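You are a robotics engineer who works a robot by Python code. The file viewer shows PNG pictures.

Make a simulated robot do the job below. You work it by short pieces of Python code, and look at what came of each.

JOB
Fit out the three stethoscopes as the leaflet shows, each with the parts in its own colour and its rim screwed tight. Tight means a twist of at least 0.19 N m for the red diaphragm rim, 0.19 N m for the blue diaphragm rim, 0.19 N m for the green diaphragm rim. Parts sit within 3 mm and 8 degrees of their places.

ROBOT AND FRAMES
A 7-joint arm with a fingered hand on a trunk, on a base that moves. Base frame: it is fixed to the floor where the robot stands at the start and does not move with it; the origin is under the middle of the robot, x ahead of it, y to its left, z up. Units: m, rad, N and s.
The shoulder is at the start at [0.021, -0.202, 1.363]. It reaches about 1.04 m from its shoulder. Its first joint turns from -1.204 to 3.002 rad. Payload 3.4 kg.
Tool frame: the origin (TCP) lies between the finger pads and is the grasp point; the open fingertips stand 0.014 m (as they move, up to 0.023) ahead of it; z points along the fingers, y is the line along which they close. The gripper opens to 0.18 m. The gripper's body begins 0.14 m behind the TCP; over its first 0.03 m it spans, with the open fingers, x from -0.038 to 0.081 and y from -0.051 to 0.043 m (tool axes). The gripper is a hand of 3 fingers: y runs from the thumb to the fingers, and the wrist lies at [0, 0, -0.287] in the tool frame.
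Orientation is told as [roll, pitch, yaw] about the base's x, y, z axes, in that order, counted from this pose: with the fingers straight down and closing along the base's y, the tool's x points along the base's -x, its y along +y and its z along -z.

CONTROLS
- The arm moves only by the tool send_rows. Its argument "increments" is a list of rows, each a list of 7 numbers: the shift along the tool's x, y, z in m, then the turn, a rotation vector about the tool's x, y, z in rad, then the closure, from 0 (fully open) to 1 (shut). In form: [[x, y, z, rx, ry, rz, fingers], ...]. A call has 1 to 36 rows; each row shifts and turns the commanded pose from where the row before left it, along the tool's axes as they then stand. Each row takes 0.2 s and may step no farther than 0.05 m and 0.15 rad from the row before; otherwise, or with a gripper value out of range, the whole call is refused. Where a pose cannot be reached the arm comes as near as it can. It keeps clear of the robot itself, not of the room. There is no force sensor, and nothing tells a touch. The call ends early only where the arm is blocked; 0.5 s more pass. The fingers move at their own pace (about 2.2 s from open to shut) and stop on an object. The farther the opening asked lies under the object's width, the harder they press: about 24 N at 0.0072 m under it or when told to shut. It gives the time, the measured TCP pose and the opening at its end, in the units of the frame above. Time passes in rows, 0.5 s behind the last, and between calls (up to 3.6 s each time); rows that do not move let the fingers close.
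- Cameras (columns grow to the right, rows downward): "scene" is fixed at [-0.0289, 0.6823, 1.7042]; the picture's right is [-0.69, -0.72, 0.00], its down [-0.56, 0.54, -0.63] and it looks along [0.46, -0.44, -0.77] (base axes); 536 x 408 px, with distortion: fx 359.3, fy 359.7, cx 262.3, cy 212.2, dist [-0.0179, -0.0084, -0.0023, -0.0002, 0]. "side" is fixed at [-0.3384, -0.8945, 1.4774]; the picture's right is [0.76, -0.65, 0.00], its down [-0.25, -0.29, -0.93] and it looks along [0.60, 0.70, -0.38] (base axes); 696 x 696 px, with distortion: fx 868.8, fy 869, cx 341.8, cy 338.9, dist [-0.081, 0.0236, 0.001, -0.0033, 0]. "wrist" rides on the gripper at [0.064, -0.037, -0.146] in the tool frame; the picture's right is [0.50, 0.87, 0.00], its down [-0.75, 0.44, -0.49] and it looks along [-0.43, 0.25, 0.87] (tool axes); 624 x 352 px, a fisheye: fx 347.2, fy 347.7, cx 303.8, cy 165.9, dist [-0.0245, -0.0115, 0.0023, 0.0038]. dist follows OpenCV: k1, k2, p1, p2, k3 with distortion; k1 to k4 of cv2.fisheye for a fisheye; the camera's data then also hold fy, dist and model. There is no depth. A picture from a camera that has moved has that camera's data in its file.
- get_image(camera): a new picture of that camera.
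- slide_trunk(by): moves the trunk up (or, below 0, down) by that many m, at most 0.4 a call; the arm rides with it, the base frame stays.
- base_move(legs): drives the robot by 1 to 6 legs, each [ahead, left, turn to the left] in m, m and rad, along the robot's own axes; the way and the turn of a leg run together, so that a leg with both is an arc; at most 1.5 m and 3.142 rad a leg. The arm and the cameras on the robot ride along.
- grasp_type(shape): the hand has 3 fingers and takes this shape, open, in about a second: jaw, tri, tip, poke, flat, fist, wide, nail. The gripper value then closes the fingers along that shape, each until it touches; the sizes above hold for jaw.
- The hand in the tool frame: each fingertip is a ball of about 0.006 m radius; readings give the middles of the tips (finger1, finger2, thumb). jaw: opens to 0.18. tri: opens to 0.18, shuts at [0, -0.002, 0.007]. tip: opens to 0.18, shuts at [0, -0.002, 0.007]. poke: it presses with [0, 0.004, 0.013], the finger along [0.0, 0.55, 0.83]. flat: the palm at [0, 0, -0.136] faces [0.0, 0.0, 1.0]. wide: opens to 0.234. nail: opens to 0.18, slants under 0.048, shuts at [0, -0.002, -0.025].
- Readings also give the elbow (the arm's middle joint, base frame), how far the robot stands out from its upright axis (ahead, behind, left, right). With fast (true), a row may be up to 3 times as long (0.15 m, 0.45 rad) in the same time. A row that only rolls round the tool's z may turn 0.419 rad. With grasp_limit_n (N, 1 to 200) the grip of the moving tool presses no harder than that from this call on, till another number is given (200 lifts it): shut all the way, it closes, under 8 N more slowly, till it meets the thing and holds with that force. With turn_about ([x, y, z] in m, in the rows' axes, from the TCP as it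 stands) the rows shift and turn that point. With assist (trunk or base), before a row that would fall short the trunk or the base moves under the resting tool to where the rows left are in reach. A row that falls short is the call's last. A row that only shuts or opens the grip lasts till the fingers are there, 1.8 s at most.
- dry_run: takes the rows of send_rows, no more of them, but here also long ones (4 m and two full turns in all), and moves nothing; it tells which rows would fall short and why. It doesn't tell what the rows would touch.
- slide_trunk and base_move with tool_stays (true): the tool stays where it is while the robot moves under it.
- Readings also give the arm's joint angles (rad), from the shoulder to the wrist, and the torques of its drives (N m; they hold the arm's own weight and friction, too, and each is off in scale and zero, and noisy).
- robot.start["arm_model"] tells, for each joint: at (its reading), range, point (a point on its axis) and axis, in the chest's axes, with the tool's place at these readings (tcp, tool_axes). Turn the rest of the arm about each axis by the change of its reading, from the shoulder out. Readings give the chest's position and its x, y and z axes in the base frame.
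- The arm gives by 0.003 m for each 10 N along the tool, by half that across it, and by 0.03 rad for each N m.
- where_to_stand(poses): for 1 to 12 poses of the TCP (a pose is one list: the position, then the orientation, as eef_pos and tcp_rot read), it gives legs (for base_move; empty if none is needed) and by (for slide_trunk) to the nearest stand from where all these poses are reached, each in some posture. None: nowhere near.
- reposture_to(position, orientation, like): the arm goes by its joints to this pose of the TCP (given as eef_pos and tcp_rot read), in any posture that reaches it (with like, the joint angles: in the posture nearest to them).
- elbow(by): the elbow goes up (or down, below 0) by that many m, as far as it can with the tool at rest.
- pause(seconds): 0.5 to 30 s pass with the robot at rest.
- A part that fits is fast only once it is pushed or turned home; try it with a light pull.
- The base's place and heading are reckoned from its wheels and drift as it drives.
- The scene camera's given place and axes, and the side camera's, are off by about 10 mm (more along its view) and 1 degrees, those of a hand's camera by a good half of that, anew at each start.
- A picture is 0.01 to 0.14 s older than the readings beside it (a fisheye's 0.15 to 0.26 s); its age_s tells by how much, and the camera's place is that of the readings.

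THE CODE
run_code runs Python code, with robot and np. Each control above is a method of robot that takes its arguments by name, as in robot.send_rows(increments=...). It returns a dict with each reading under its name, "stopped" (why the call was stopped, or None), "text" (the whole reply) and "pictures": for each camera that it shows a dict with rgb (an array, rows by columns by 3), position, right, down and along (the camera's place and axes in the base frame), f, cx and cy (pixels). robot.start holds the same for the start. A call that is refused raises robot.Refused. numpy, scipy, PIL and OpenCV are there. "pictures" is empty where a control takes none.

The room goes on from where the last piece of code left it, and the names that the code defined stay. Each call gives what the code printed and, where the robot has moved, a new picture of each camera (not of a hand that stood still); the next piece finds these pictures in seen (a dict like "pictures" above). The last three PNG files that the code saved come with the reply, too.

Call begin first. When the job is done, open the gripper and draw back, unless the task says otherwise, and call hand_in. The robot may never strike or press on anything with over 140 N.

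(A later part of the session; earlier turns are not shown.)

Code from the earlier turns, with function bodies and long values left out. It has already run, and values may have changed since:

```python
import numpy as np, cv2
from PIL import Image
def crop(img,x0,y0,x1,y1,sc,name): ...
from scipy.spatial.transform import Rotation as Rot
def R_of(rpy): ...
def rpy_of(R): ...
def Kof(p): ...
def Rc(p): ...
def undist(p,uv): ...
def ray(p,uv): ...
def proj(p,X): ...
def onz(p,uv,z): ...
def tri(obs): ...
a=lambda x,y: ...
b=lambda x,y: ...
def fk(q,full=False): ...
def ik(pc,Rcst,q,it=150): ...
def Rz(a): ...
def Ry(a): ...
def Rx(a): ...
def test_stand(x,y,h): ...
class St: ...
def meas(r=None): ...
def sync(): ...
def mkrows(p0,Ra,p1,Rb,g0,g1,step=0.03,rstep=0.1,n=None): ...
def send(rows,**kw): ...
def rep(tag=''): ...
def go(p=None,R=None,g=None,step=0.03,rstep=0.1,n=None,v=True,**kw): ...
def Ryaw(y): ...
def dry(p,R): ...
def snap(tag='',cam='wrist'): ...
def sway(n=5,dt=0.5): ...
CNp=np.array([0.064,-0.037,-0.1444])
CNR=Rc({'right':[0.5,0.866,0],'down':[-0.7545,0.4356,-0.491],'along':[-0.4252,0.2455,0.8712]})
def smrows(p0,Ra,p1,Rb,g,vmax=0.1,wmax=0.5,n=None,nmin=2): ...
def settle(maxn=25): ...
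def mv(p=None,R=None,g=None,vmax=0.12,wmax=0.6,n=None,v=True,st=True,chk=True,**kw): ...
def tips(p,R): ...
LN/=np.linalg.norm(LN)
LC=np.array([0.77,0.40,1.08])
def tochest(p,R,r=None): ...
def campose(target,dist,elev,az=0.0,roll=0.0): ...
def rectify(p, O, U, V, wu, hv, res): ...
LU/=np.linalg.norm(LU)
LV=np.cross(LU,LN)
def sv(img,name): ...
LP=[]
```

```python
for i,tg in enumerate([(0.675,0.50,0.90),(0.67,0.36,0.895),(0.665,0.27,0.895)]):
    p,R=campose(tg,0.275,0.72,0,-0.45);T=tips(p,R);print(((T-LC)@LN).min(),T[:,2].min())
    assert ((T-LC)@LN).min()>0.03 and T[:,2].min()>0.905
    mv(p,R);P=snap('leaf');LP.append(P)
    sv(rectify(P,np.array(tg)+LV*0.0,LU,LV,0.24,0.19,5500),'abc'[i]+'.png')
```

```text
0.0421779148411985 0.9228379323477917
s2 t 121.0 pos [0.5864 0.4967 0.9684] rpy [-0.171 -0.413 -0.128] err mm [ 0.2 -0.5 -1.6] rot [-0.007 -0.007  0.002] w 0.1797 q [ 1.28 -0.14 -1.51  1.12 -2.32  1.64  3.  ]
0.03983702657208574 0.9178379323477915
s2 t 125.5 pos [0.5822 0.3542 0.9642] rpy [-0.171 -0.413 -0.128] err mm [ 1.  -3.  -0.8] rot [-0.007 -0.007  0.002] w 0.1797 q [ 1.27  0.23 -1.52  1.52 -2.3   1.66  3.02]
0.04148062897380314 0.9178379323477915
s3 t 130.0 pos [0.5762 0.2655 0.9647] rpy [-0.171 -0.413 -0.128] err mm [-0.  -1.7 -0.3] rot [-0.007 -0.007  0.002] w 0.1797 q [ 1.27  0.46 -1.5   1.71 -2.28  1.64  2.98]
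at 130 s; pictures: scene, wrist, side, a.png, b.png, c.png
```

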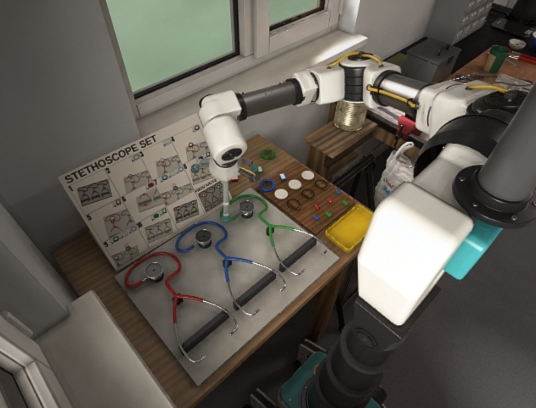

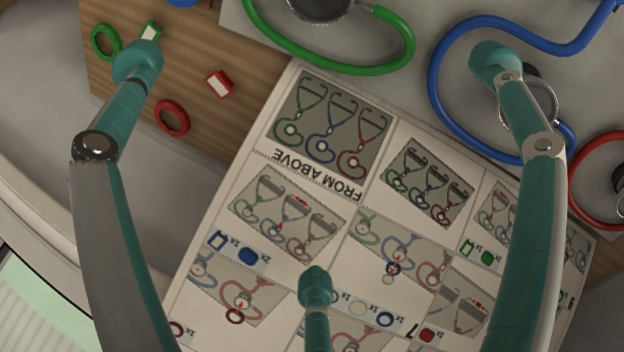

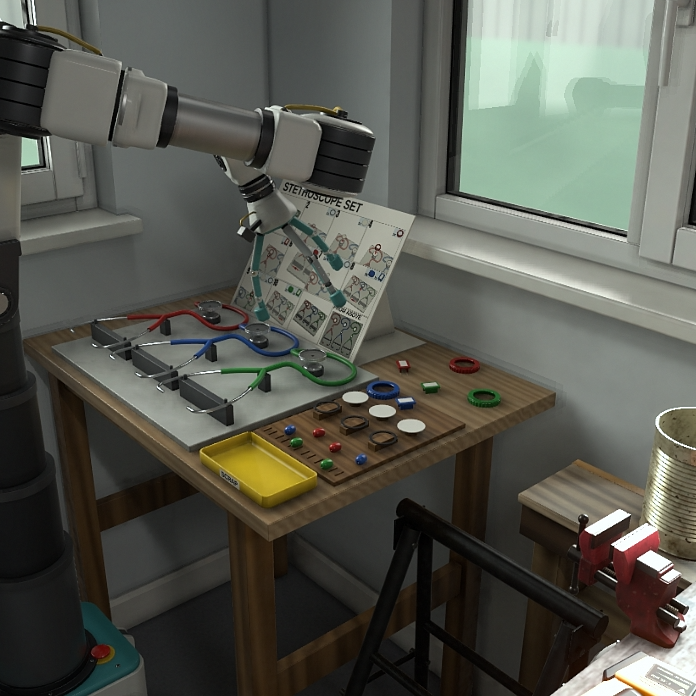

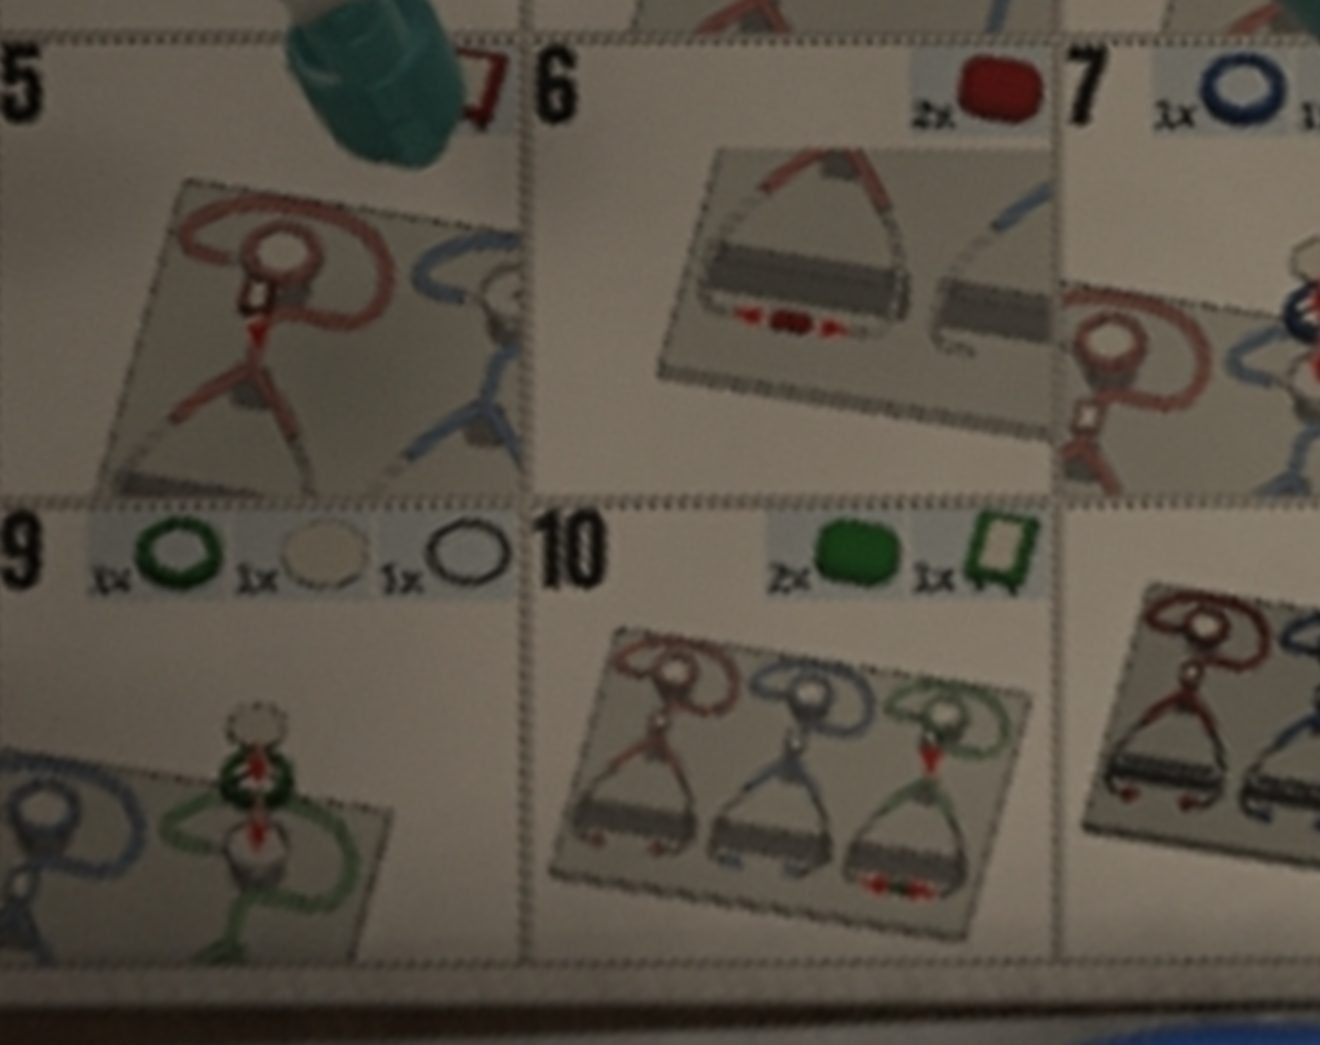

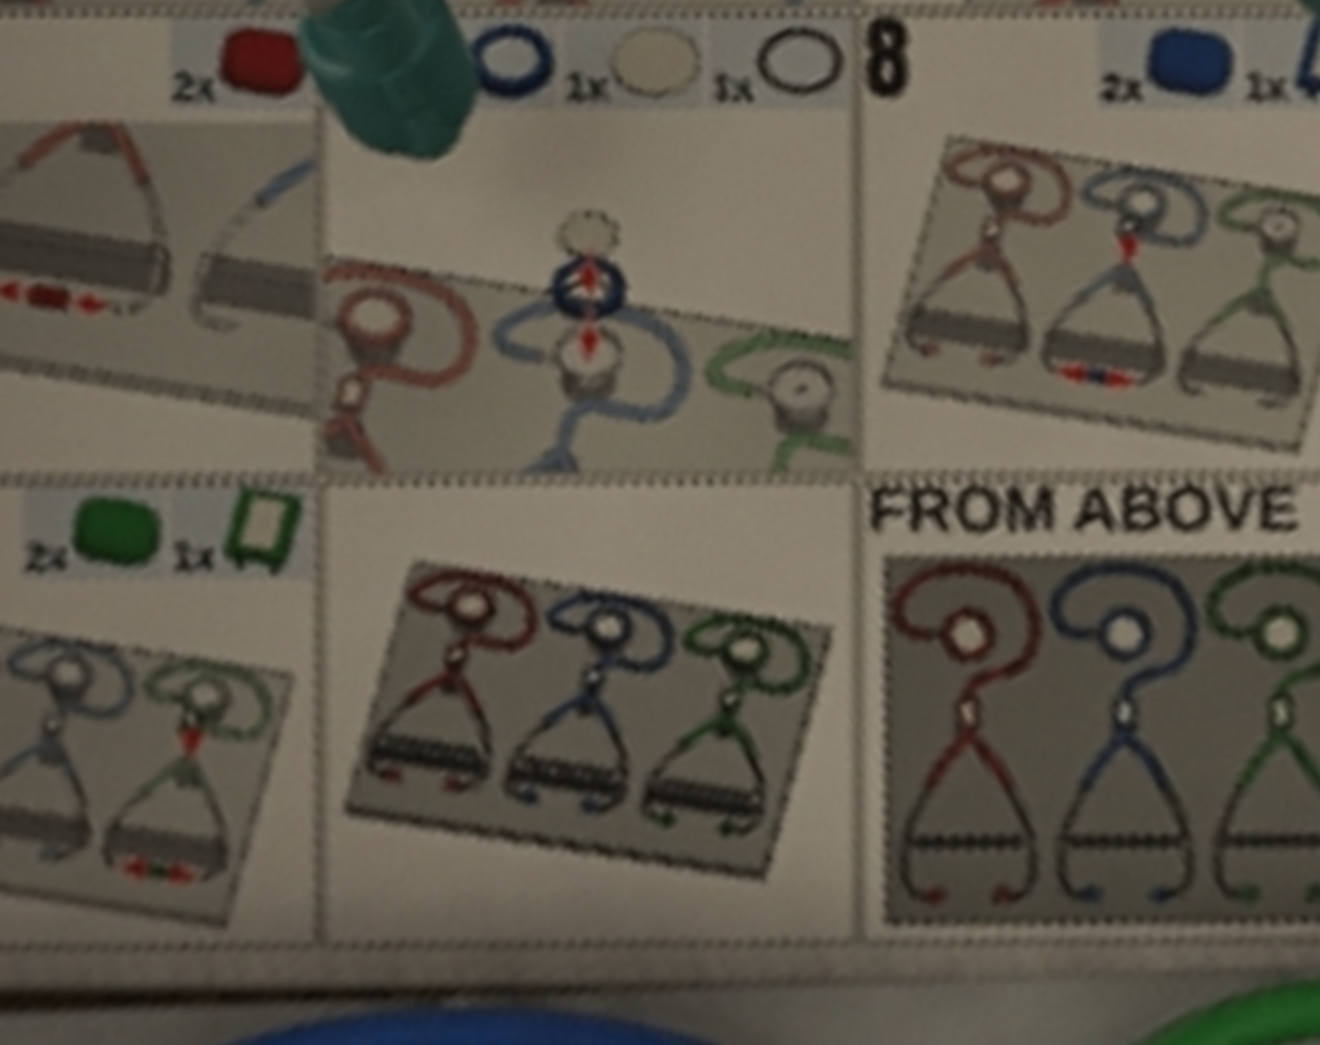

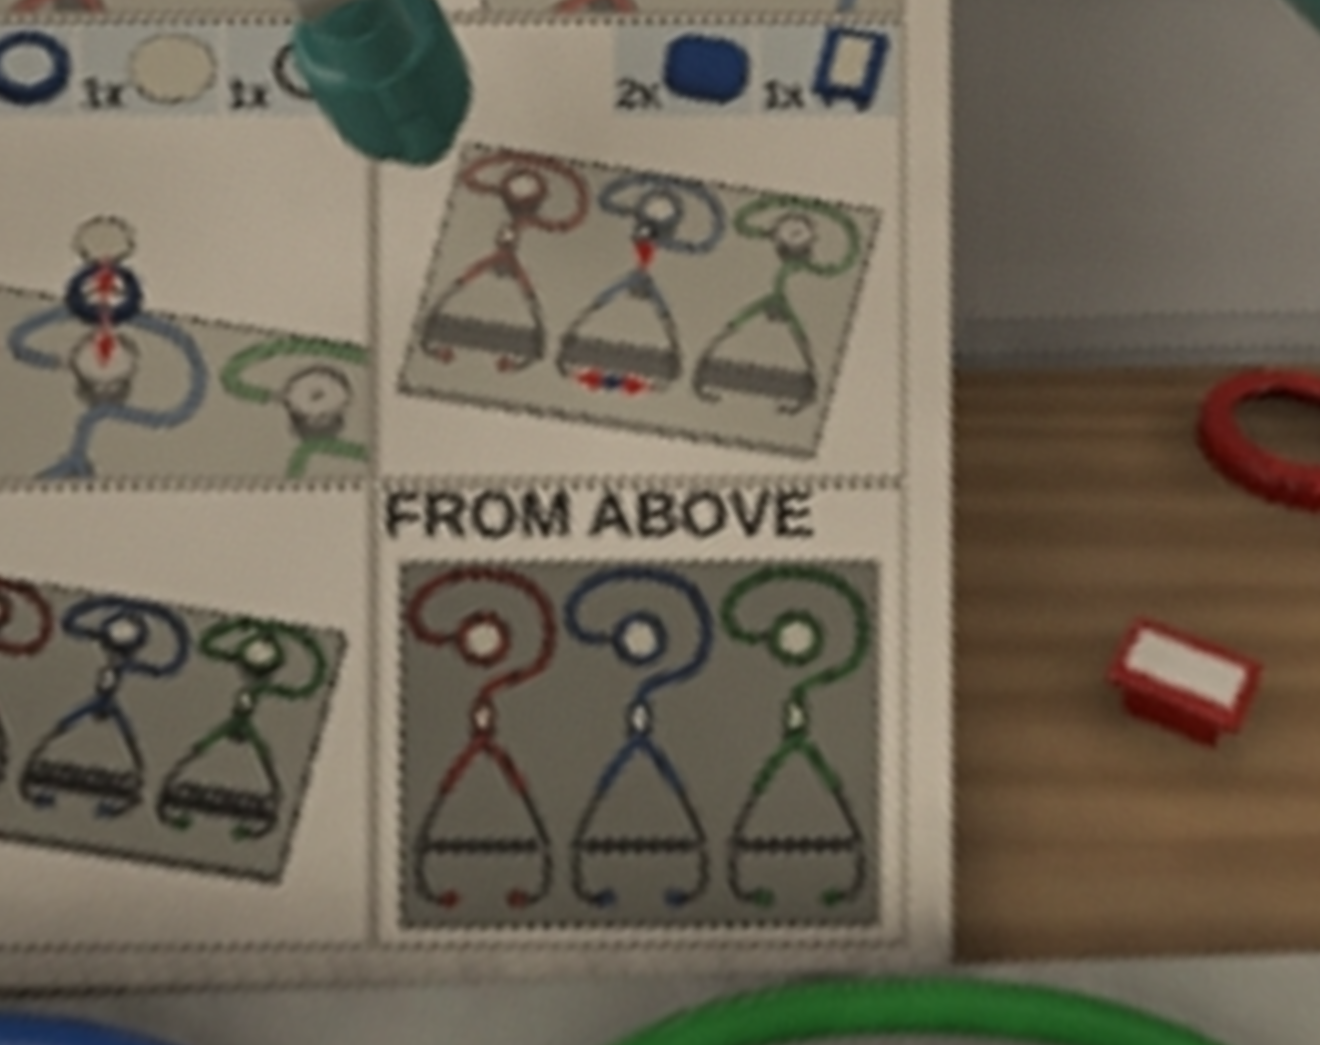

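```python
def downlook(tg,yaw,h):
    # tool vertical, TCP h above the target, target on the camera axis
    R=Ryaw(yaw);al=R@CNR[:,2];tg=np.array(tg,float)
    zc=h+0.1444;pc=tg-al*zc/(-al[2])
    return pc-R@CNp,R
mv([0.50,0.2,1.02],Ryaw(0.3))
CAL=[]
def shot(p,R,tag='cal'):
    mv(p,R);P=snap(tag);CAL.append(P);return P
for tg,yaw,h in [((0.54,0.21,0.86),0.3,0.08),((0.52,0.04,0.83),0.3,0.10),((0.40,0.02,0.83),0.3,0.10),((0.45,0.02,0.83),1.05,0.10),((0.55,0.03,0.83),1.05,0.10),((0.52,0.05,0.83),2.0,0.10)]:
    P=shot(*downlook(tg,yaw,h))
for i,k in enumerate([0,1,2]): crop(CAL[k]['rgb'],100,0,520,300,3.3,'abc'[i]+'.png')
```

```text
s3 t 135.1 pos [0.5024 0.1983 1.0196] rpy [-0.004  0.001  0.297] err mm [ 2.4 -1.7 -0.4] rot [-0.004 -0.    -0.003] w 0.1797 q [ 1.33  0.76 -1.41  1.76 -1.75  1.6   2.27]
s1 t 138.2 pos [0.5047 0.1678 0.9395] rpy [-0.004  0.001  0.297] err mm [ 0.4 -3.7 -0.5] rot [-0.004 -0.    -0.003] w 0.1797 q [ 1.23  0.8  -1.45  1.72 -1.83  1.49  2.19]
s4 t 144.4 pos [ 0.4779 -0.0094  0.9314] rpy [-0.004  0.001  0.297] err mm [ 1.3 -2.6  1.4] rot [-0.004 -0.    -0.003] w 0.1797 q [ 1.16  1.18 -1.42  1.74 -1.78  1.37  1.84]
s4 t 150.0 pos [ 0.3572 -0.0305  0.9313] rpy [-0.004  0.001  0.297] err mm [ 0.6 -3.7  1.3] rot [-0.004 -0.    -0.003] w 0.1797 q [ 1.05  1.46 -1.43  2.07 -1.82  1.27  1.92]
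s6 t 157.3 pos [ 0.4504 -0.0459  0.9313] rpy [-0.004  0.003  1.052] err mm [ 0.3 -2.1  1.3] rot [-0.005 -0.002  0.002] w 0.1797 q [ 1.18  1.3  -1.48  1.78 -1.75  1.32  1.03]
s3 t 162.4 pos [ 0.5503 -0.0361  0.9317] rpy [-0.004  0.003  1.052] err mm [ 0.2 -2.3  1.7] rot [-0.005 -0.002  0.002] w 0.1797 q [ 1.22  1.08 -1.43  1.46 -1.73  1.38  0.92]
s3 t 168.2 pos [0.5734 0.0112 0.9309] rpy [-0.004  0.008  1.997] err mm [ 1.4 -1.8  0.9] rot [-0.006 -0.007 -0.003] w 0.1797 q [ 1.27  0.97 -1.48  1.44 -1.74  1.38  0.05]
at 168 s; pictures: scene, wrist, side, a.png, b.png, c.png
```

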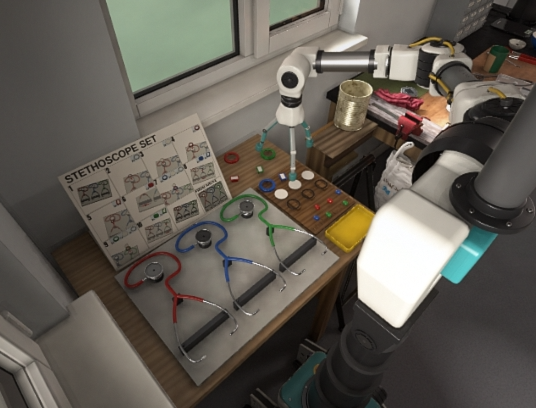

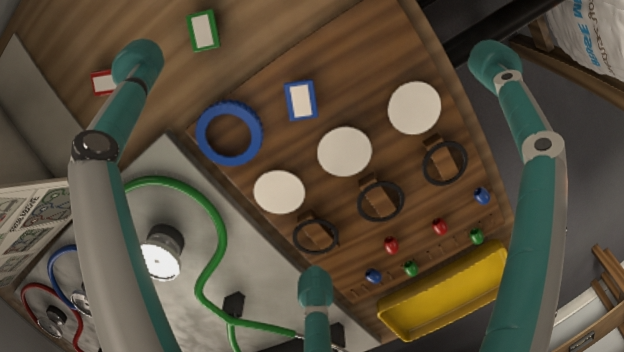

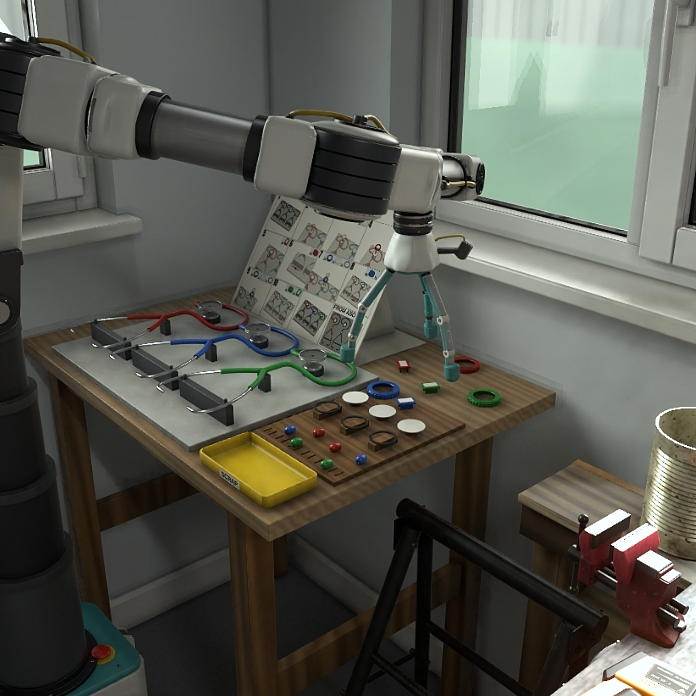

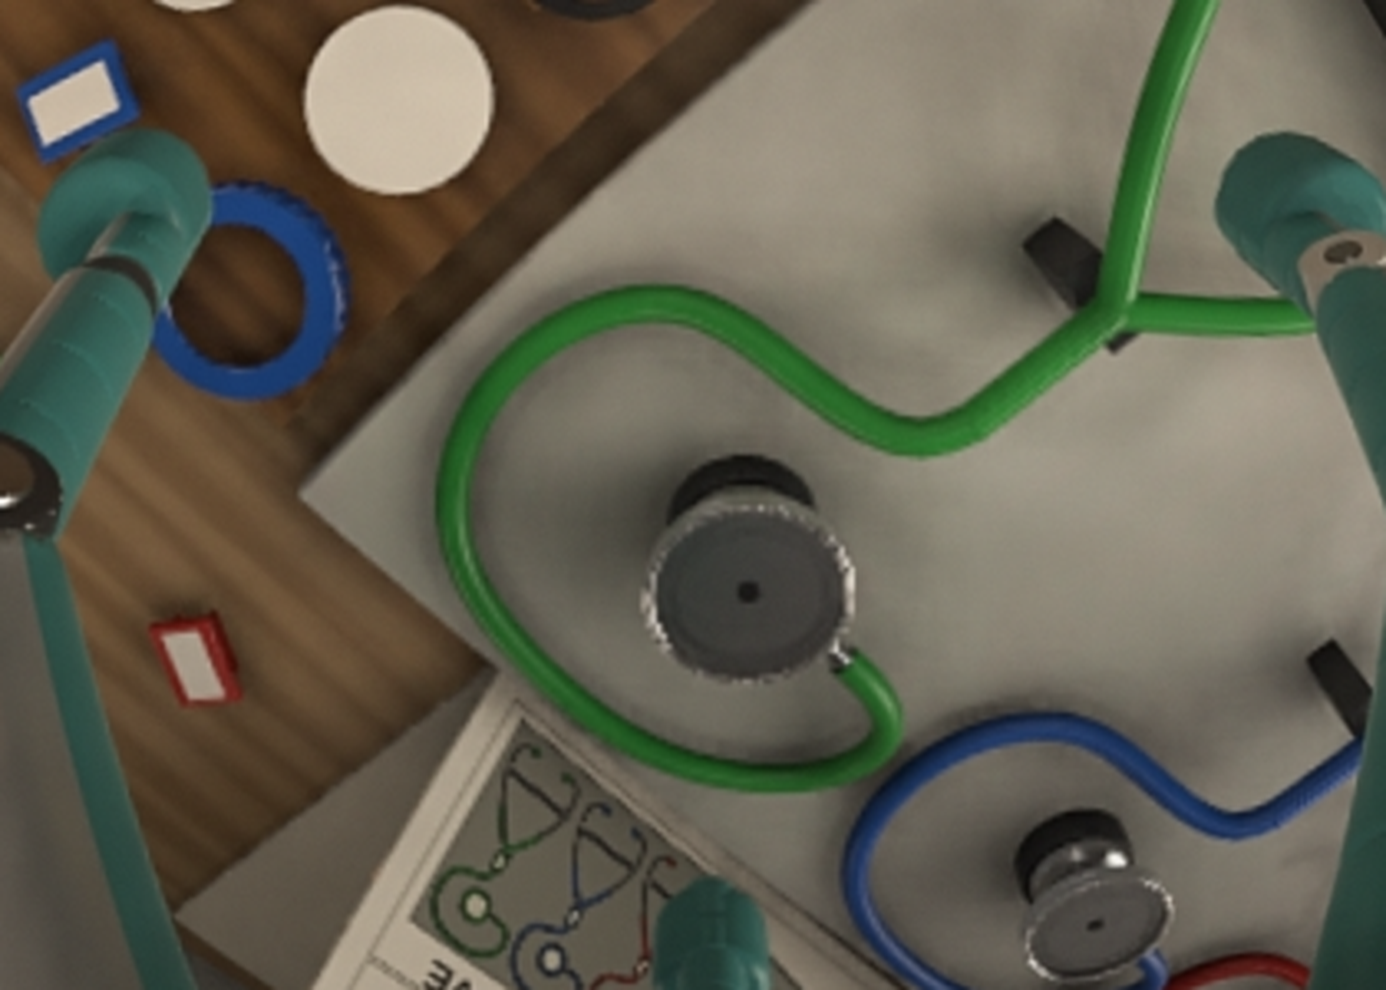

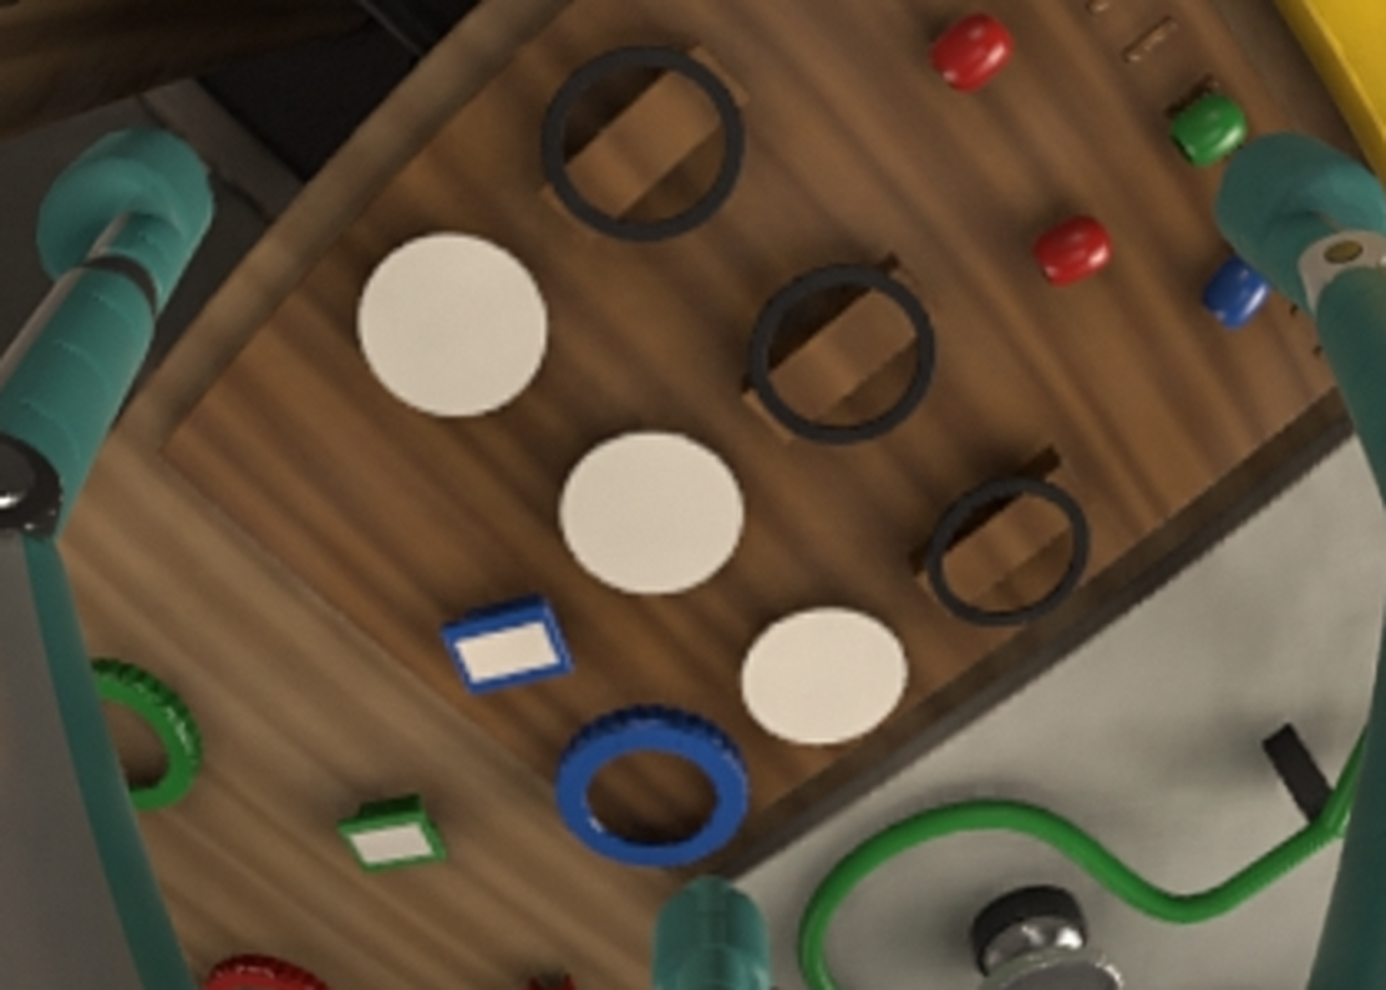

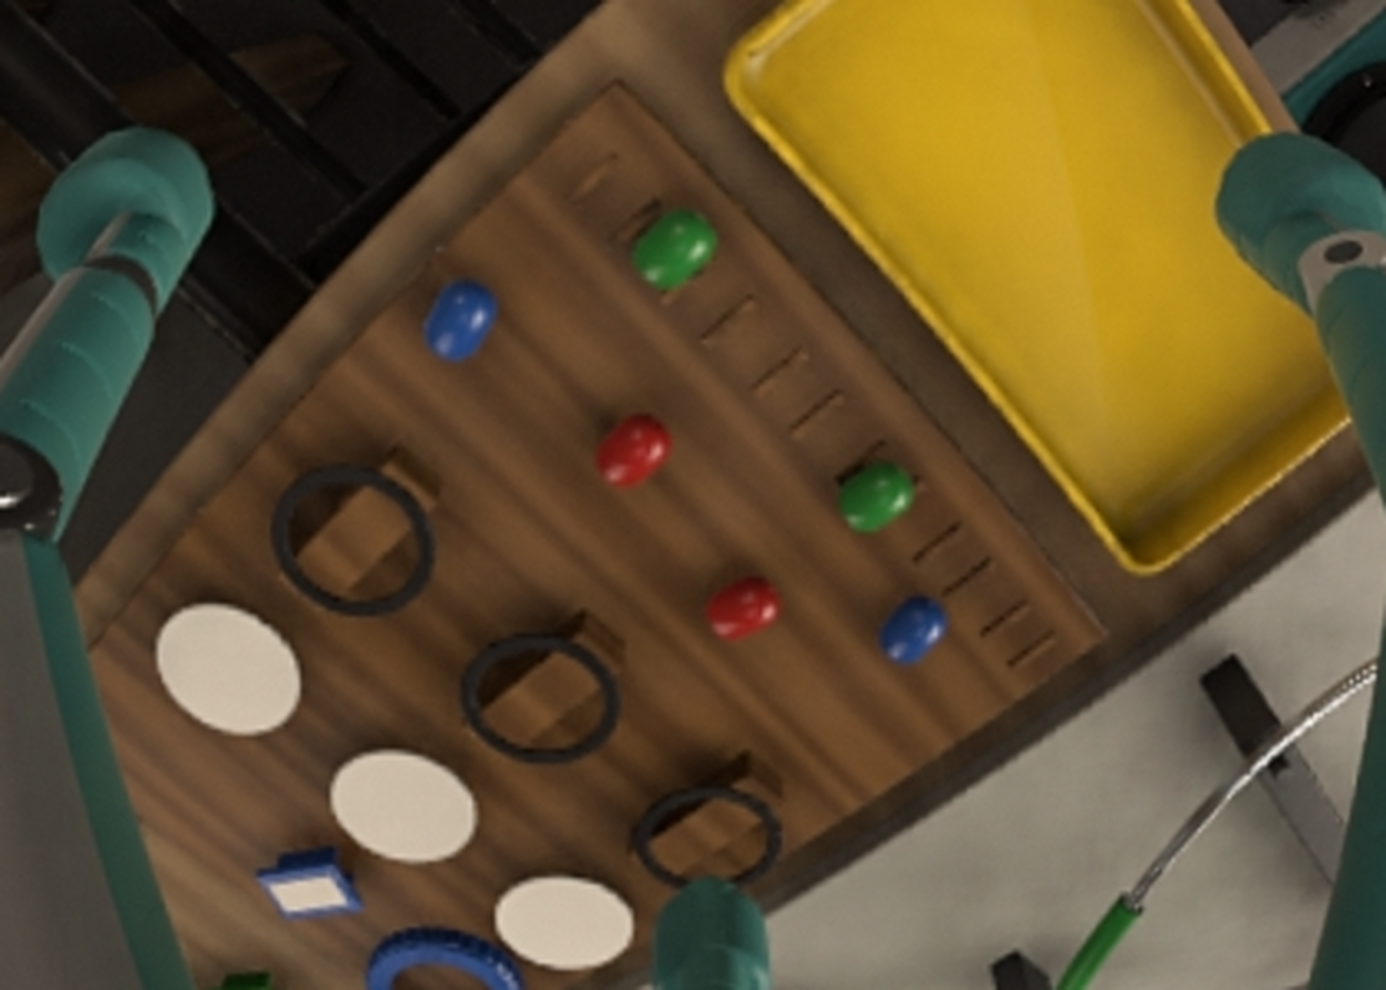

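```python
def tiltlook(tg,R,dist):
    al=R@CNR[:,2];pc=np.array(tg,float)-al*dist
    return pc-R@CNp,R
def safe(p,R,zmin=0.905):
    T=tips(p,R); return T[:,2].min()>zmin and not np.any((((T-LC)@LN)<0.035)&(T[:,1]>0.15))
L=[downlook((0.47,0.03,0.83),2.7,0.11),downlook((0.46,0.04,0.83),3.6,0.10),downlook((0.48,0.06,0.83),4.3,0.11),
   tiltlook((0.48,0.03,0.83),Ry(0.0)@Rx(0.4)@Ryaw(4.19),0.27),
   downlook((0.46,0.05,0.83),3.2,0.2),
   tiltlook((0.47,0.05,0.83),Ry(-0.45)@Ryaw(2.62),0.28),
   tiltlook((0.47,0.05,0.83),Ry(-0.35)@Ryaw(1.5),0.30),
   tiltlook((0.50,0.08,0.83),Rx(0.35)@Ryaw(1.05),0.36),
   tiltlook((0.50,0.08,0.83),Rx(-0.4)@Ryaw(1.05),0.29),
   downlook((0.50,0.12,0.83),0.3,0.22)]
for p,R in L:
    T=tips(p,R)
    if not safe(p,R): print('skip',p,T[:,2].min());continue
    try: shot(p,R)
    except RuntimeError as e: print(str(e)[:200])
```

```text
s1 t 171.9 pos [0.5401 0.0338 0.9402] rpy [0.    0.007 2.701] err mm [ 0.9 -1.8  0.2] rot [-0.003 -0.006  0.001] w 0.1797 q [ 1.28  1.01 -1.49  1.57 -1.74  1.4  -0.55]
s1 t 176.2 pos [0.4952 0.0916 0.929 ] rpy [ 0.005  0.001 -2.685] err mm [-0.3 -1.4 -1. ] rot [-0.004 -0.003 -0.002] w 0.1797 q [ 1.28  0.97 -1.55  1.74 -1.78  1.38 -1.24]
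s2 t 180.8 pos [0.4731 0.1265 0.939 ] rpy [ 0.005 -0.003 -1.982] err mm [ 0.8 -2.5 -1. ] rot [-0.005 -0.003  0.001] w 0.1797 q [ 1.33  0.94 -1.61  1.83 -1.78  1.39 -1.81]
skip [0.48   0.0486 0.9365] 0.8927949046813801
s3 t 187.0 pos [0.561  0.1145 1.0297] rpy [ 0.     0.    -3.083] err mm [ 0.6 -1.5 -0.3] rot [-0. -0.  0.] w 0.1797 q [ 1.43  0.85 -1.47  1.57 -1.67  1.56 -0.9 ]
skip [0.4839 0.0501 0.9473] 0.8993493461112949
s2 t 194.0 pos [ 0.4612 -0.0182  0.951 ] rpy [-0.353 -0.016  1.508] err mm [ 1.2 -2.2  0.1] rot [-0.008 -0.003  0.004] w 0.1797 q [ 1.13  1.43 -1.44  2.09 -2.04  1.08  0.85]
s2 t 198.5 pos [ 0.5024 -0.0758  0.9549] rpy [ 0.172 -0.302  1.025] err mm [ 2.2 -1.2  1.2] rot [-0.004 -0.006  0.   ] w 0.1797 q [ 1.1   1.31 -1.4   1.43 -1.3   1.24  0.53]
s1 t 202.2 pos [0.5018 0.0567 0.9558] rpy [-0.214  0.348  1.011] err mm [ 1.6 -2.4 -0.6] rot [-0.006 -0.003 -0.001] w 0.1797 q [ 1.38  0.81 -1.63  1.74 -1.98  1.73  1.48]
s2 t 207.1 pos [0.4107 0.0214 1.0503] rpy [-0.009 -0.003  0.3  ] err mm [ 0.1 -2.2  0.3] rot [-0.008 -0.006 -0.   ] w 0.1797 q [ 1.36  1.3  -1.39  2.05 -1.64  1.58  2.02]
at 207 s; pictures: scene, wrist, side
```

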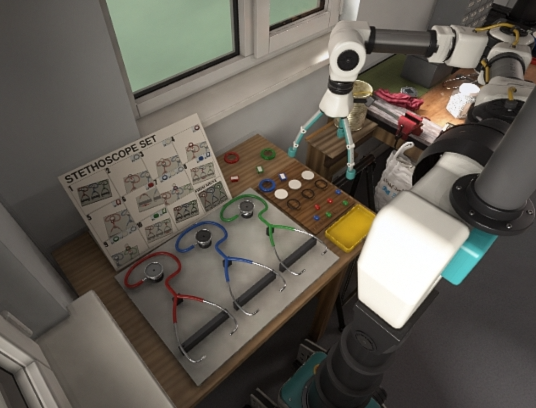

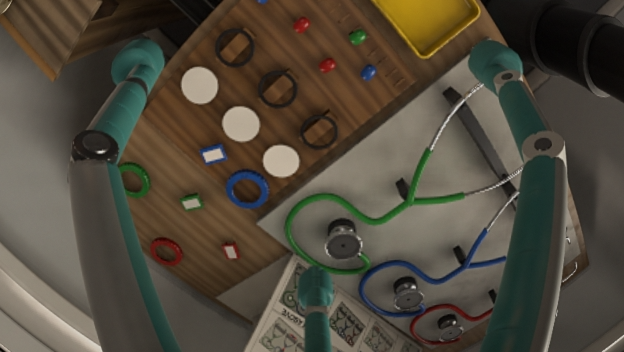

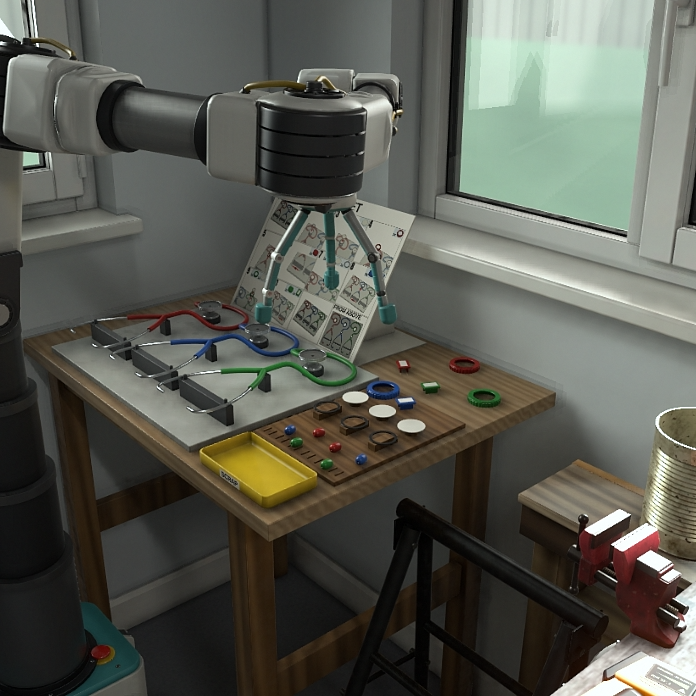

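```python
EX,EY=np.array([1.,0,0]),np.array([0,1.,0])
def top(p,c,w=0.1,res=5000,h=None):
    # top view: image up=+x, image right=-y
    return rectify(p,c,-EY,-EX,w,h or w,res)
def top2w(c,uv,shape,res):
    h,w=shape[:2];uv=np.asarray(uv,float)
    return np.array(c)+(-EY)*((uv[...,0]-(w-1)/2)/res)[...,None]+(-EX)*((uv[...,1]-(h-1)/2)/res)[...,None]
FM=np.zeros((352,624),np.uint8)
for poly in [[(105,35),(170,35),(170,85),(128,160),(150,260),(195,352),(92,352),(62,160),(100,85)],[(462,35),(525,35),(572,140),(568,240),(545,352),(470,352),(500,240),(512,160),(490,100),(462,75)],[(292,260),(340,260),(340,352),(292,352)]]:
    cv2.fillPoly(FM,[np.array(poly)],1)
def score(img,kind):
    f=img.astype(float);r,g,b_=f[...,0],f[...,1],f[...,2]
    if kind=='w': return np.minimum(np.minimum(r,g),b_)
    s_=r+g+b_+30
    if kind=='r': return 255*(r-1.6*g)/s_
    if kind=='g': return 255*(g-r)/s_
    if kind=='b': return 255*(b_-r)/s_
    if kind=='k': return 255-(r+g+b_)/3
def blob(p,X,kind,rad,win=None,res=4000,mask=FM,dbg=False):
    win=win or 2*rad+0.03
    uv=proj(p,X)
    ring=proj(p,np.array(X)+(rad+0.002)*np.c_[np.cos(np.arange(12)*.5236),np.sin(np.arange(12)*.5236),np.zeros(12)])
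    if (ring<3).any() or (ring[:,0]>620).any() or (ring[:,1]>348).any(): return None
    if mask is not None and mask[ring[:,1].astype(int),ring[:,0].astype(int)].any(): return None
    im=top(p,X,win,res);sc=score(im,kind);n=im.shape[0]
    yy,xx=np.mgrid[:n,:n];rr=np.hypot(xx-n/2,yy-n/2)/res
    hi=np.percentile(sc[rr<rad+0.006],97);lo=np.median(sc[(rr>rad+0.006)])
    if hi-lo<15: return None
    m=(sc>(hi+lo)/2).astype(np.uint8)
    if kind in 'rgb': m=cv2.morphologyEx(m,cv2.MORPH_CLOSE,np.ones((9,9)))
    cs,_=cv2.findContours(m,cv2.RETR_EXTERNAL,cv2.CHAIN_APPROX_NONE)
    best=None
    for c in cs:
        hull=cv2.convexHull(c);M=cv2.moments(hull)
        if M['m00']<0.2*np.pi*(rad*res)**2: continue
        cx,cy=M['m10']/M['m00'],M['m01']/M['m00'];d=np.hypot(cx-n/2,cy-n/2)
        if c.min()<=0 or c.max()>=n-1: continue
        if best is None or d<best[0]: best=(d,cx,cy,M['m00'],hull)
    if best is None: return None
    Xw=top2w(X,[best[1],best[2]],im.shape,res)
    return proj(p,Xw),Xw,np.sqrt(best[3]/np.pi)/res
P=CAL[-1];im=top(P,(0.52,0.08,0.83),0.4,2800,0.56);sv(im,'a.png')
P=CAL[1];im=top(P,(0.48,0.02,0.83),0.24,4500,0.3);sv(im,'b.png')
```

```text
at 207 s; pictures: a.png, b.png
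```

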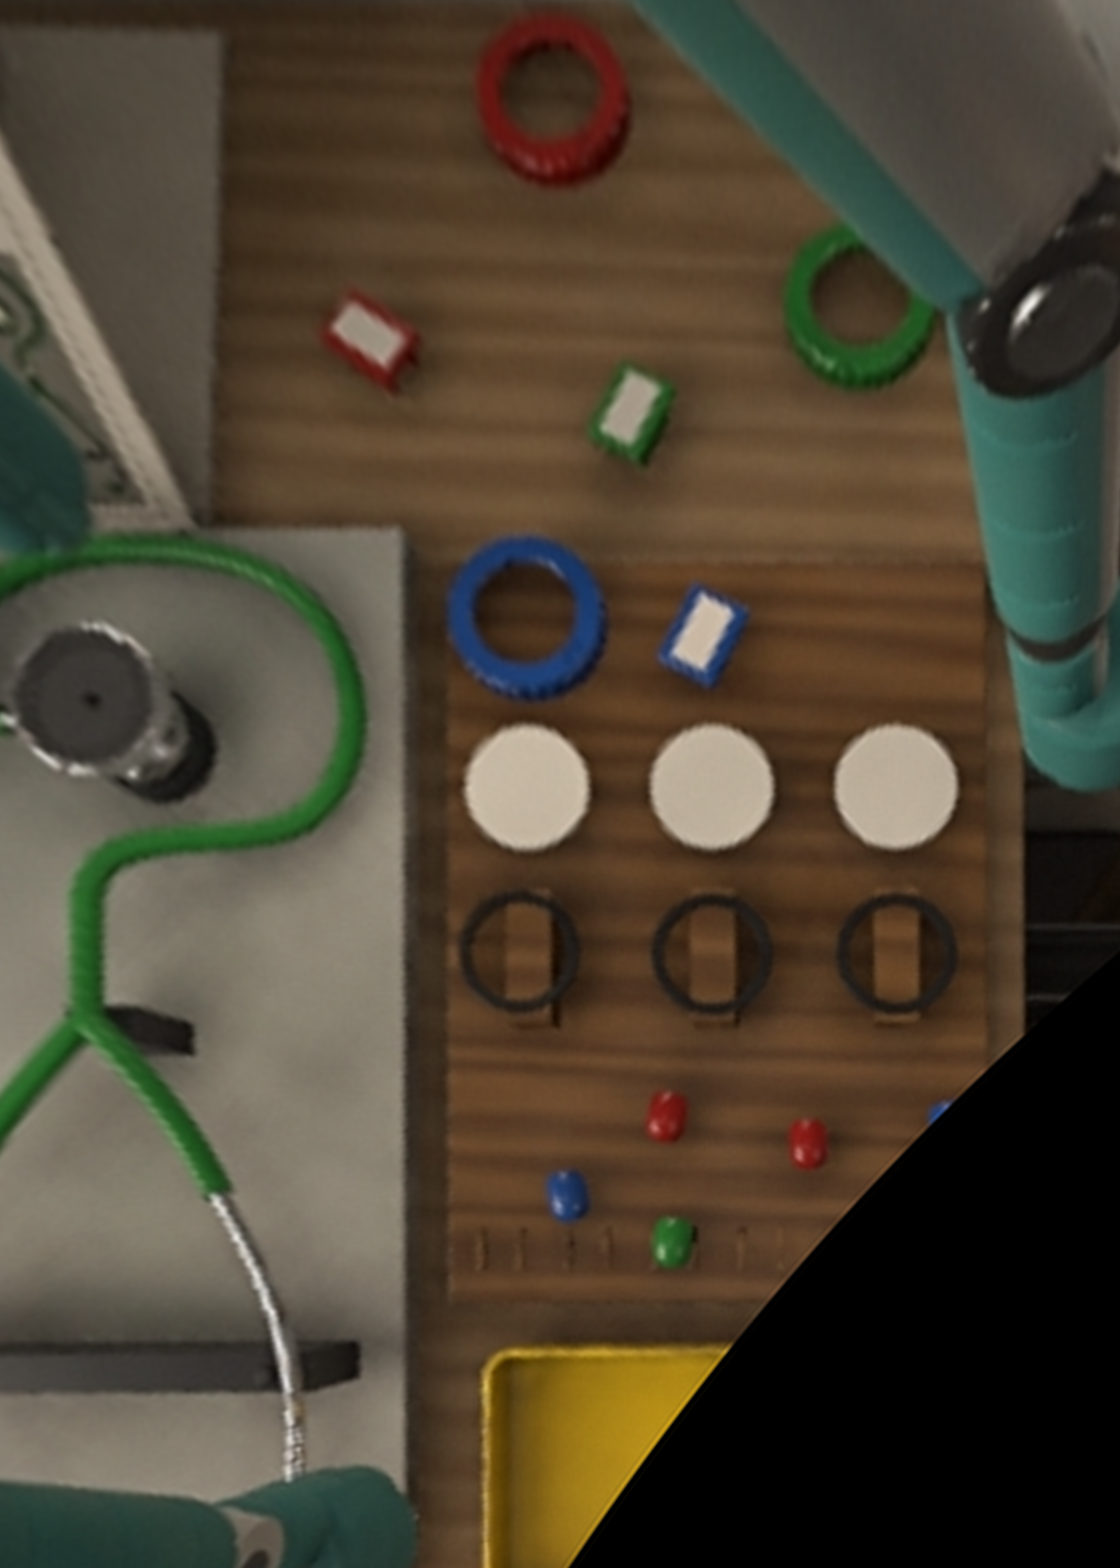

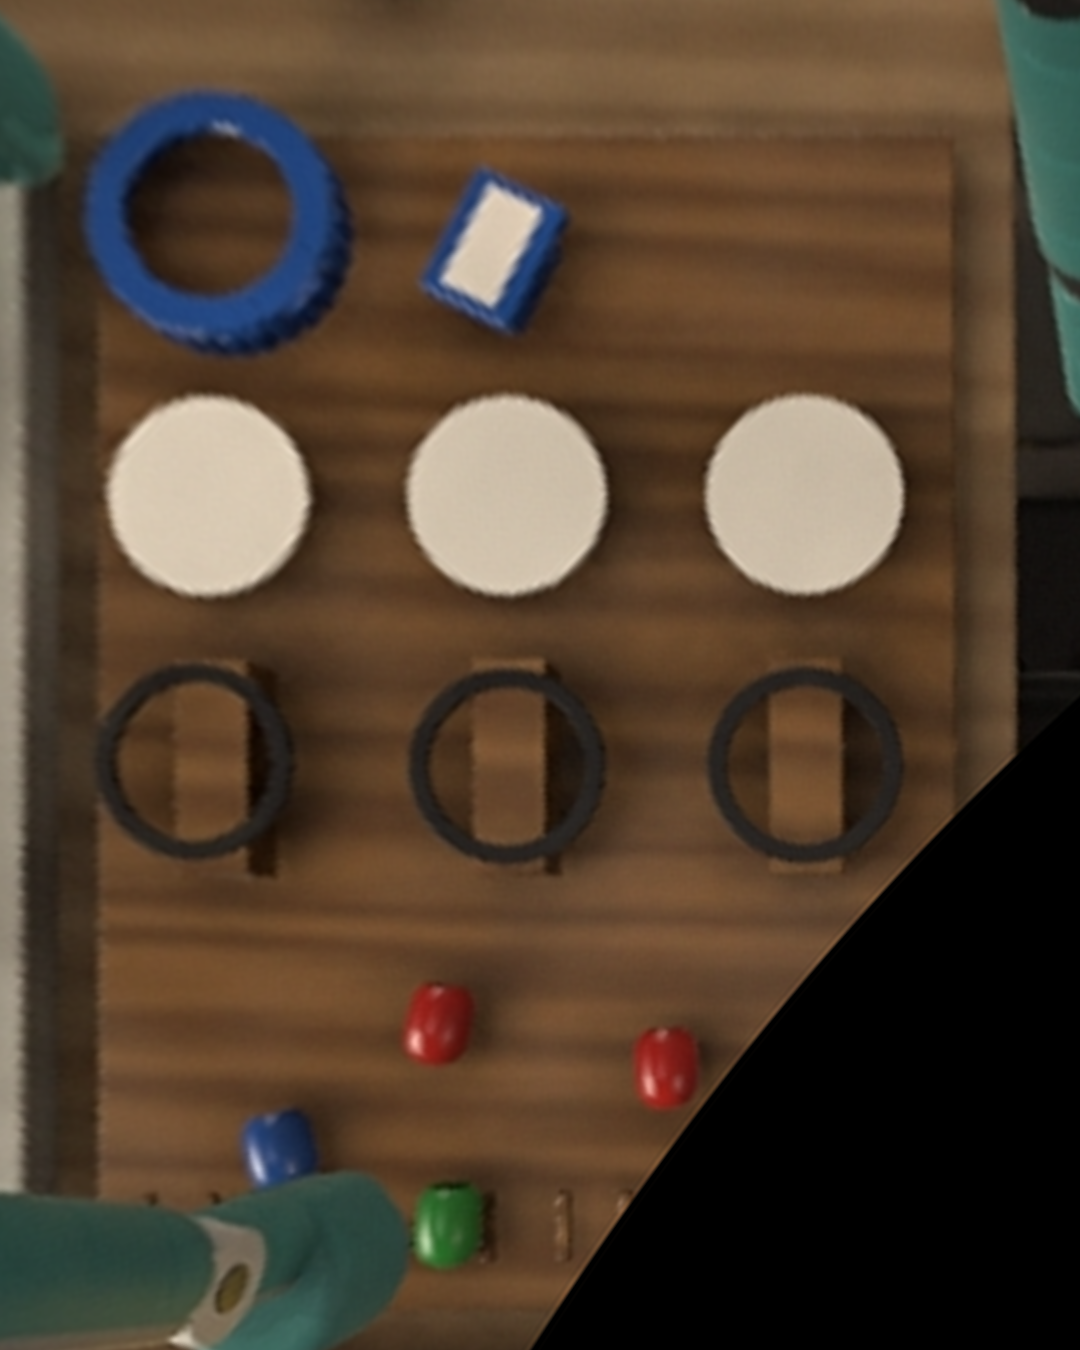

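```python
from scipy.optimize import least_squares
cA=(0.52,0.08,0.83);shA=(1568,1120)
LM={}
for k,uv,kind,rad in [('d1',(527,787),'w',0.0225),('d2',(712,787),'w',0.0225),('d3',(896,787),'w',0.0225),('tb',(702,632),'w',0.012),('tg',(632,407),'w',0.012),('tr',(366,335),'w',0.012),
   ('er1',(666,1116),'r',0.009),('er2',(808,1143),'r',0.009),('eb1',(567,1196),'b',0.009),('eg1',(673,1242),'g',0.009),('eb2',(950,1122),'b',0.009),('eg2',(886,1242),'g',0.009)]:
    LM[k]=[top2w(cA,uv,shA,2800),kind,rad]
def detect(pics,LM,fix=lambda p:p):
    obs=[]
    for i,p in enumerate(pics):
        for k,(X,kind,rad) in LM.items():
            b_=blob(fix(p),X,kind,rad)
            if b_ is not None: obs.append((i,k,b_[0],b_[2]))
    return obs
obs=detect(CAL,LM)
for k in LM:
    o=[(CAL[i],uv) for i,kk,uv,_ in obs if kk==k]
    X,e=tri(o);print(k,len(o),X,np.round([np.hypot(*x) for x in e],1),np.round([r*1000 for i,kk,uv,r in obs if kk==k],1))
    LM[k][0]=X
```

```text
d1 9 [0.5156 0.0831 0.8385] [ 5.3  3.5  0.8  7.4 16.2  6.9  2.8  2.8  4.8] [22.1 22.  22.1 22.  22.1 21.6 22.3 21.8 22. ]
d2 10 [0.5157 0.0197 0.8381] [ 5.9  4.2  3.8  1.6  9.  14.7  7.5  2.8  2.8  4.3] [22.  22.  21.9 22.  22.  22.2 21.6 22.3 21.7 21.9]
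d3 8 [ 0.5147 -0.0444  0.8373] [7.4 4.3 2.8 2.1 9.5 6.4 1.4 4.2] [21.9 22.  21.8 21.9 22.1 21.5 22.3 21.9]
tb 10 [0.5693 0.023  0.8382] [ 5.3  3.6  3.7  1.8  9.9 13.7  7.4  2.3  2.9  4. ] [10.5 11.  10.4 10.4 10.5 10.6 10.3 10.7 10.3 10.6]
tg 6 [0.654  0.048  0.8328] [ 5.6  1.9  8.2 10.5  2.9  4.9] [9.8 9.7 9.7 9.7 9.8 9.8]
tr 5 [0.6839 0.1506 0.8255] [1.7 1.2 2.9 1.5 0.4] [9.6 9.7 9.6 9.8 9.8]
er1 11 [0.403  0.0345 0.8335] [ 7.8  6.9  4.4  1.1  6.3 13.1 13.2  6.7  4.   4.5  6.5] [8.2 8.6 8.2 8.4 8.5 9.3 8.9 8.3 8.7 8.3 7.9]
er2 9 [ 0.3936 -0.0156  0.8333] [ 8.4  4.9  5.7 11.8 11.8  6.2  4.5  5.4  7. ] [8.4 8.2 8.6 9.6 9.3 8.2 8.8 8.5 8. ]
eb1 9 [0.3735 0.0686 0.8337] [ 6.2  2.1  0.4  4.6 13.8  4.9  2.4  3.8  6.8] [9.  8.5 9.  9.5 9.2 8.4 9.  8.5 8.2]
eg1 8 [0.3575 0.0318 0.8339] [ 6.7  2.   5.  13.1  4.5  2.5  4.1  6.8] [8.6 8.5 8.8 9.4 8.2 8.7 8.5 8.1]
eb2 6 [ 0.3993 -0.0661  0.8344] [ 9.1  4.9  5.  11.5  4.9  4.2] [8.6 8.4 9.2 9.8 8.2 9. ]
eg2 5 [ 0.354  -0.0453  0.8342] [10.1  5.   4.2 10.4  4.6] [8.3 8.5 9.6 9.5 8.3]
at 207 s; pictures: none, as the robot has not moved
```

```python
HE=np.zeros(6)
def withpose(p,pos,Rm):
    q=dict(p);q['position']=pos;q['right'],q['down'],q['along']=Rm.T;return q
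def fixp(p,he=None,d=None):
    he=HE if he is None else he
    Rg=Rc(p);pos=np.array(p['position'])+Rg@he[:3];Rm=Rg@Rot.from_rotvec(he[3:]).as_matrix()
    if d is not None:
        tcp=np.array(p['position'])-Rg@CNR.T@CNp
        dR=Rot.from_rotvec(d[3:]).as_matrix();pos=tcp+d[:3]+dR@(pos-tcp);Rm=dR@Rm
    return withpose(p,pos,Rm)
def BA(pics,obs,LM,sp=0.0005,sr=0.002,free=True,he0=None):
    keys=list(LM);n=len(pics);m=len(keys)
    by={}
    for i,k,uv,_ in obs: by.setdefault(i,[]).append((keys.index(k),uv,0.25 if LM[k][1] in 'wk' else 0.6))
    def res(x,raw=False):
        he=x[:6];X=x[6:6+3*m].reshape(m,3);D=x[6+3*m:].reshape(-1,6);out=[]
        for i,l in by.items():
            q=fixp(pics[i],he,D[i] if free else None)
            e=(proj(q,X[[j for j,_,_ in l]])-np.array([uv for _,uv,_ in l]))
            out.append((e/(1 if raw else np.array([w for _,_,w in l])[:,None])).ravel())
        if raw: return out
        if free: out.append((D/np.array([sp]*3+[sr]*3)).ravel())
        return np.concatenate(out)
    x0=np.r_[HE if he0 is None else he0,np.array([LM[k][0] for k in keys]).ravel(),np.zeros(6*n if free else 0)]
    o=least_squares(res,x0,loss='soft_l1',f_scale=2,x_scale=1e-3)
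    cov=np.linalg.pinv(o.jac.T@o.jac)
    return o.x[:6],dict(zip(keys,o.x[6:6+3*m].reshape(m,3))),o.x[6+3*m:].reshape(-1,6),res(o.x,True),np.sqrt(np.diag(cov))[:6]
for it in range(2):
    he,X,D,e,sd=BA(CAL,obs,LM,free=False);HE=he
    for k in LM: LM[k][0]=X[k]
    obs=detect(CAL,LM,fixp);print(len(obs),he,sd,[round(float(np.sqrt(np.mean(x**2))),2) for x in e])
he,X,D,e,sd=BA(CAL,obs,LM);print(he,sd,[round(float(np.sqrt(np.mean(x**2))),2) for x in e]);print(np.round(D*1000,1))
for k in X: print(k,X[k])
```

```text
122 [-0.0075 -0.0023 -0.007  -0.003  -0.0022 -0.0055] [0.0003 0.0003 0.0005 0.0011 0.001  0.0009] [0.1, 0.37, 0.3, 0.45, 0.9, 0.32, 0.13, 0.22, 0.3, 0.47, 0.44, 0.25, 0.37]
122 [-0.0078 -0.0016 -0.0067 -0.0008 -0.0014 -0.0062] [0.0002 0.0003 0.0004 0.0008 0.0008 0.0008] [0.11, 0.34, 0.31, 0.43, 0.92, 0.31, 0.22, 0.16, 0.24, 0.26, 0.46, 0.44, 0.23, 0.47]
[-0.0066 -0.0015 -0.0062  0.0001 -0.0052 -0.0026] [0.0006 0.0006 0.0013 0.0015 0.0019 0.0026] [0.02, 0.11, 0.11, 0.12, 0.14, 0.16, 0.15, 0.07, 0.11, 0.1, 0.11, 0.15, 0.1, 0.06]
[[ 0.1  0.   0.1  0.  -0.3  0.1]
 [ 0.  -0.5 -0.1 -0.2 -0.8 -0.1]
 [-0.2 -0.  -0.1 -0.1  0.1  0.4]
 [-0.2 -0.1  0.5  0.2  0.4  1. ]
 [-0.7  0.5 -0.1  0.3  1.1  0.5]
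 [ 0.2 -0.2 -0.  -0.  -1.2 -0.8]
 [-0.3  0.2  0.   0.1  0.1  0.2]
 [-0.1  0.2  0.   0.1  0.2 -1.1]
 [ 0.1 -0.3 -0.5  0.3  0.3 -0.4]
 [ 0.2 -0.1 -0.1 -0.5 -1.   0.2]
 [ 0.3 -0.1  0.9  0.5 -0.8 -0.1]
 [ 0.3 -0.2 -0.6 -1.1  1.3 -0.7]
 [-0.   0.1 -0.   0.2 -0.2  1.2]
 [ 0.2  0.5  0.2  1.5 -0.8  0.3]]
d1 [0.5218 0.0828 0.8371]
d2 [0.522  0.0173 0.8371]
d3 [ 0.5222 -0.0482  0.837 ]
tb [0.5766 0.0204 0.8378]
tg [0.663  0.048  0.8298]
tr [0.69   0.1433 0.8295]
er1 [0.4052 0.0342 0.8306]
er2 [ 0.3953 -0.0168  0.8307]
eb1 [0.3767 0.0698 0.8312]
eg1 [0.3601 0.0321 0.8311]
eb2 [ 0.4017 -0.068   0.8313]
eg2 [ 0.3544 -0.0463  0.8314]
at 207 s; pictures: none, as the robot has not moved
```

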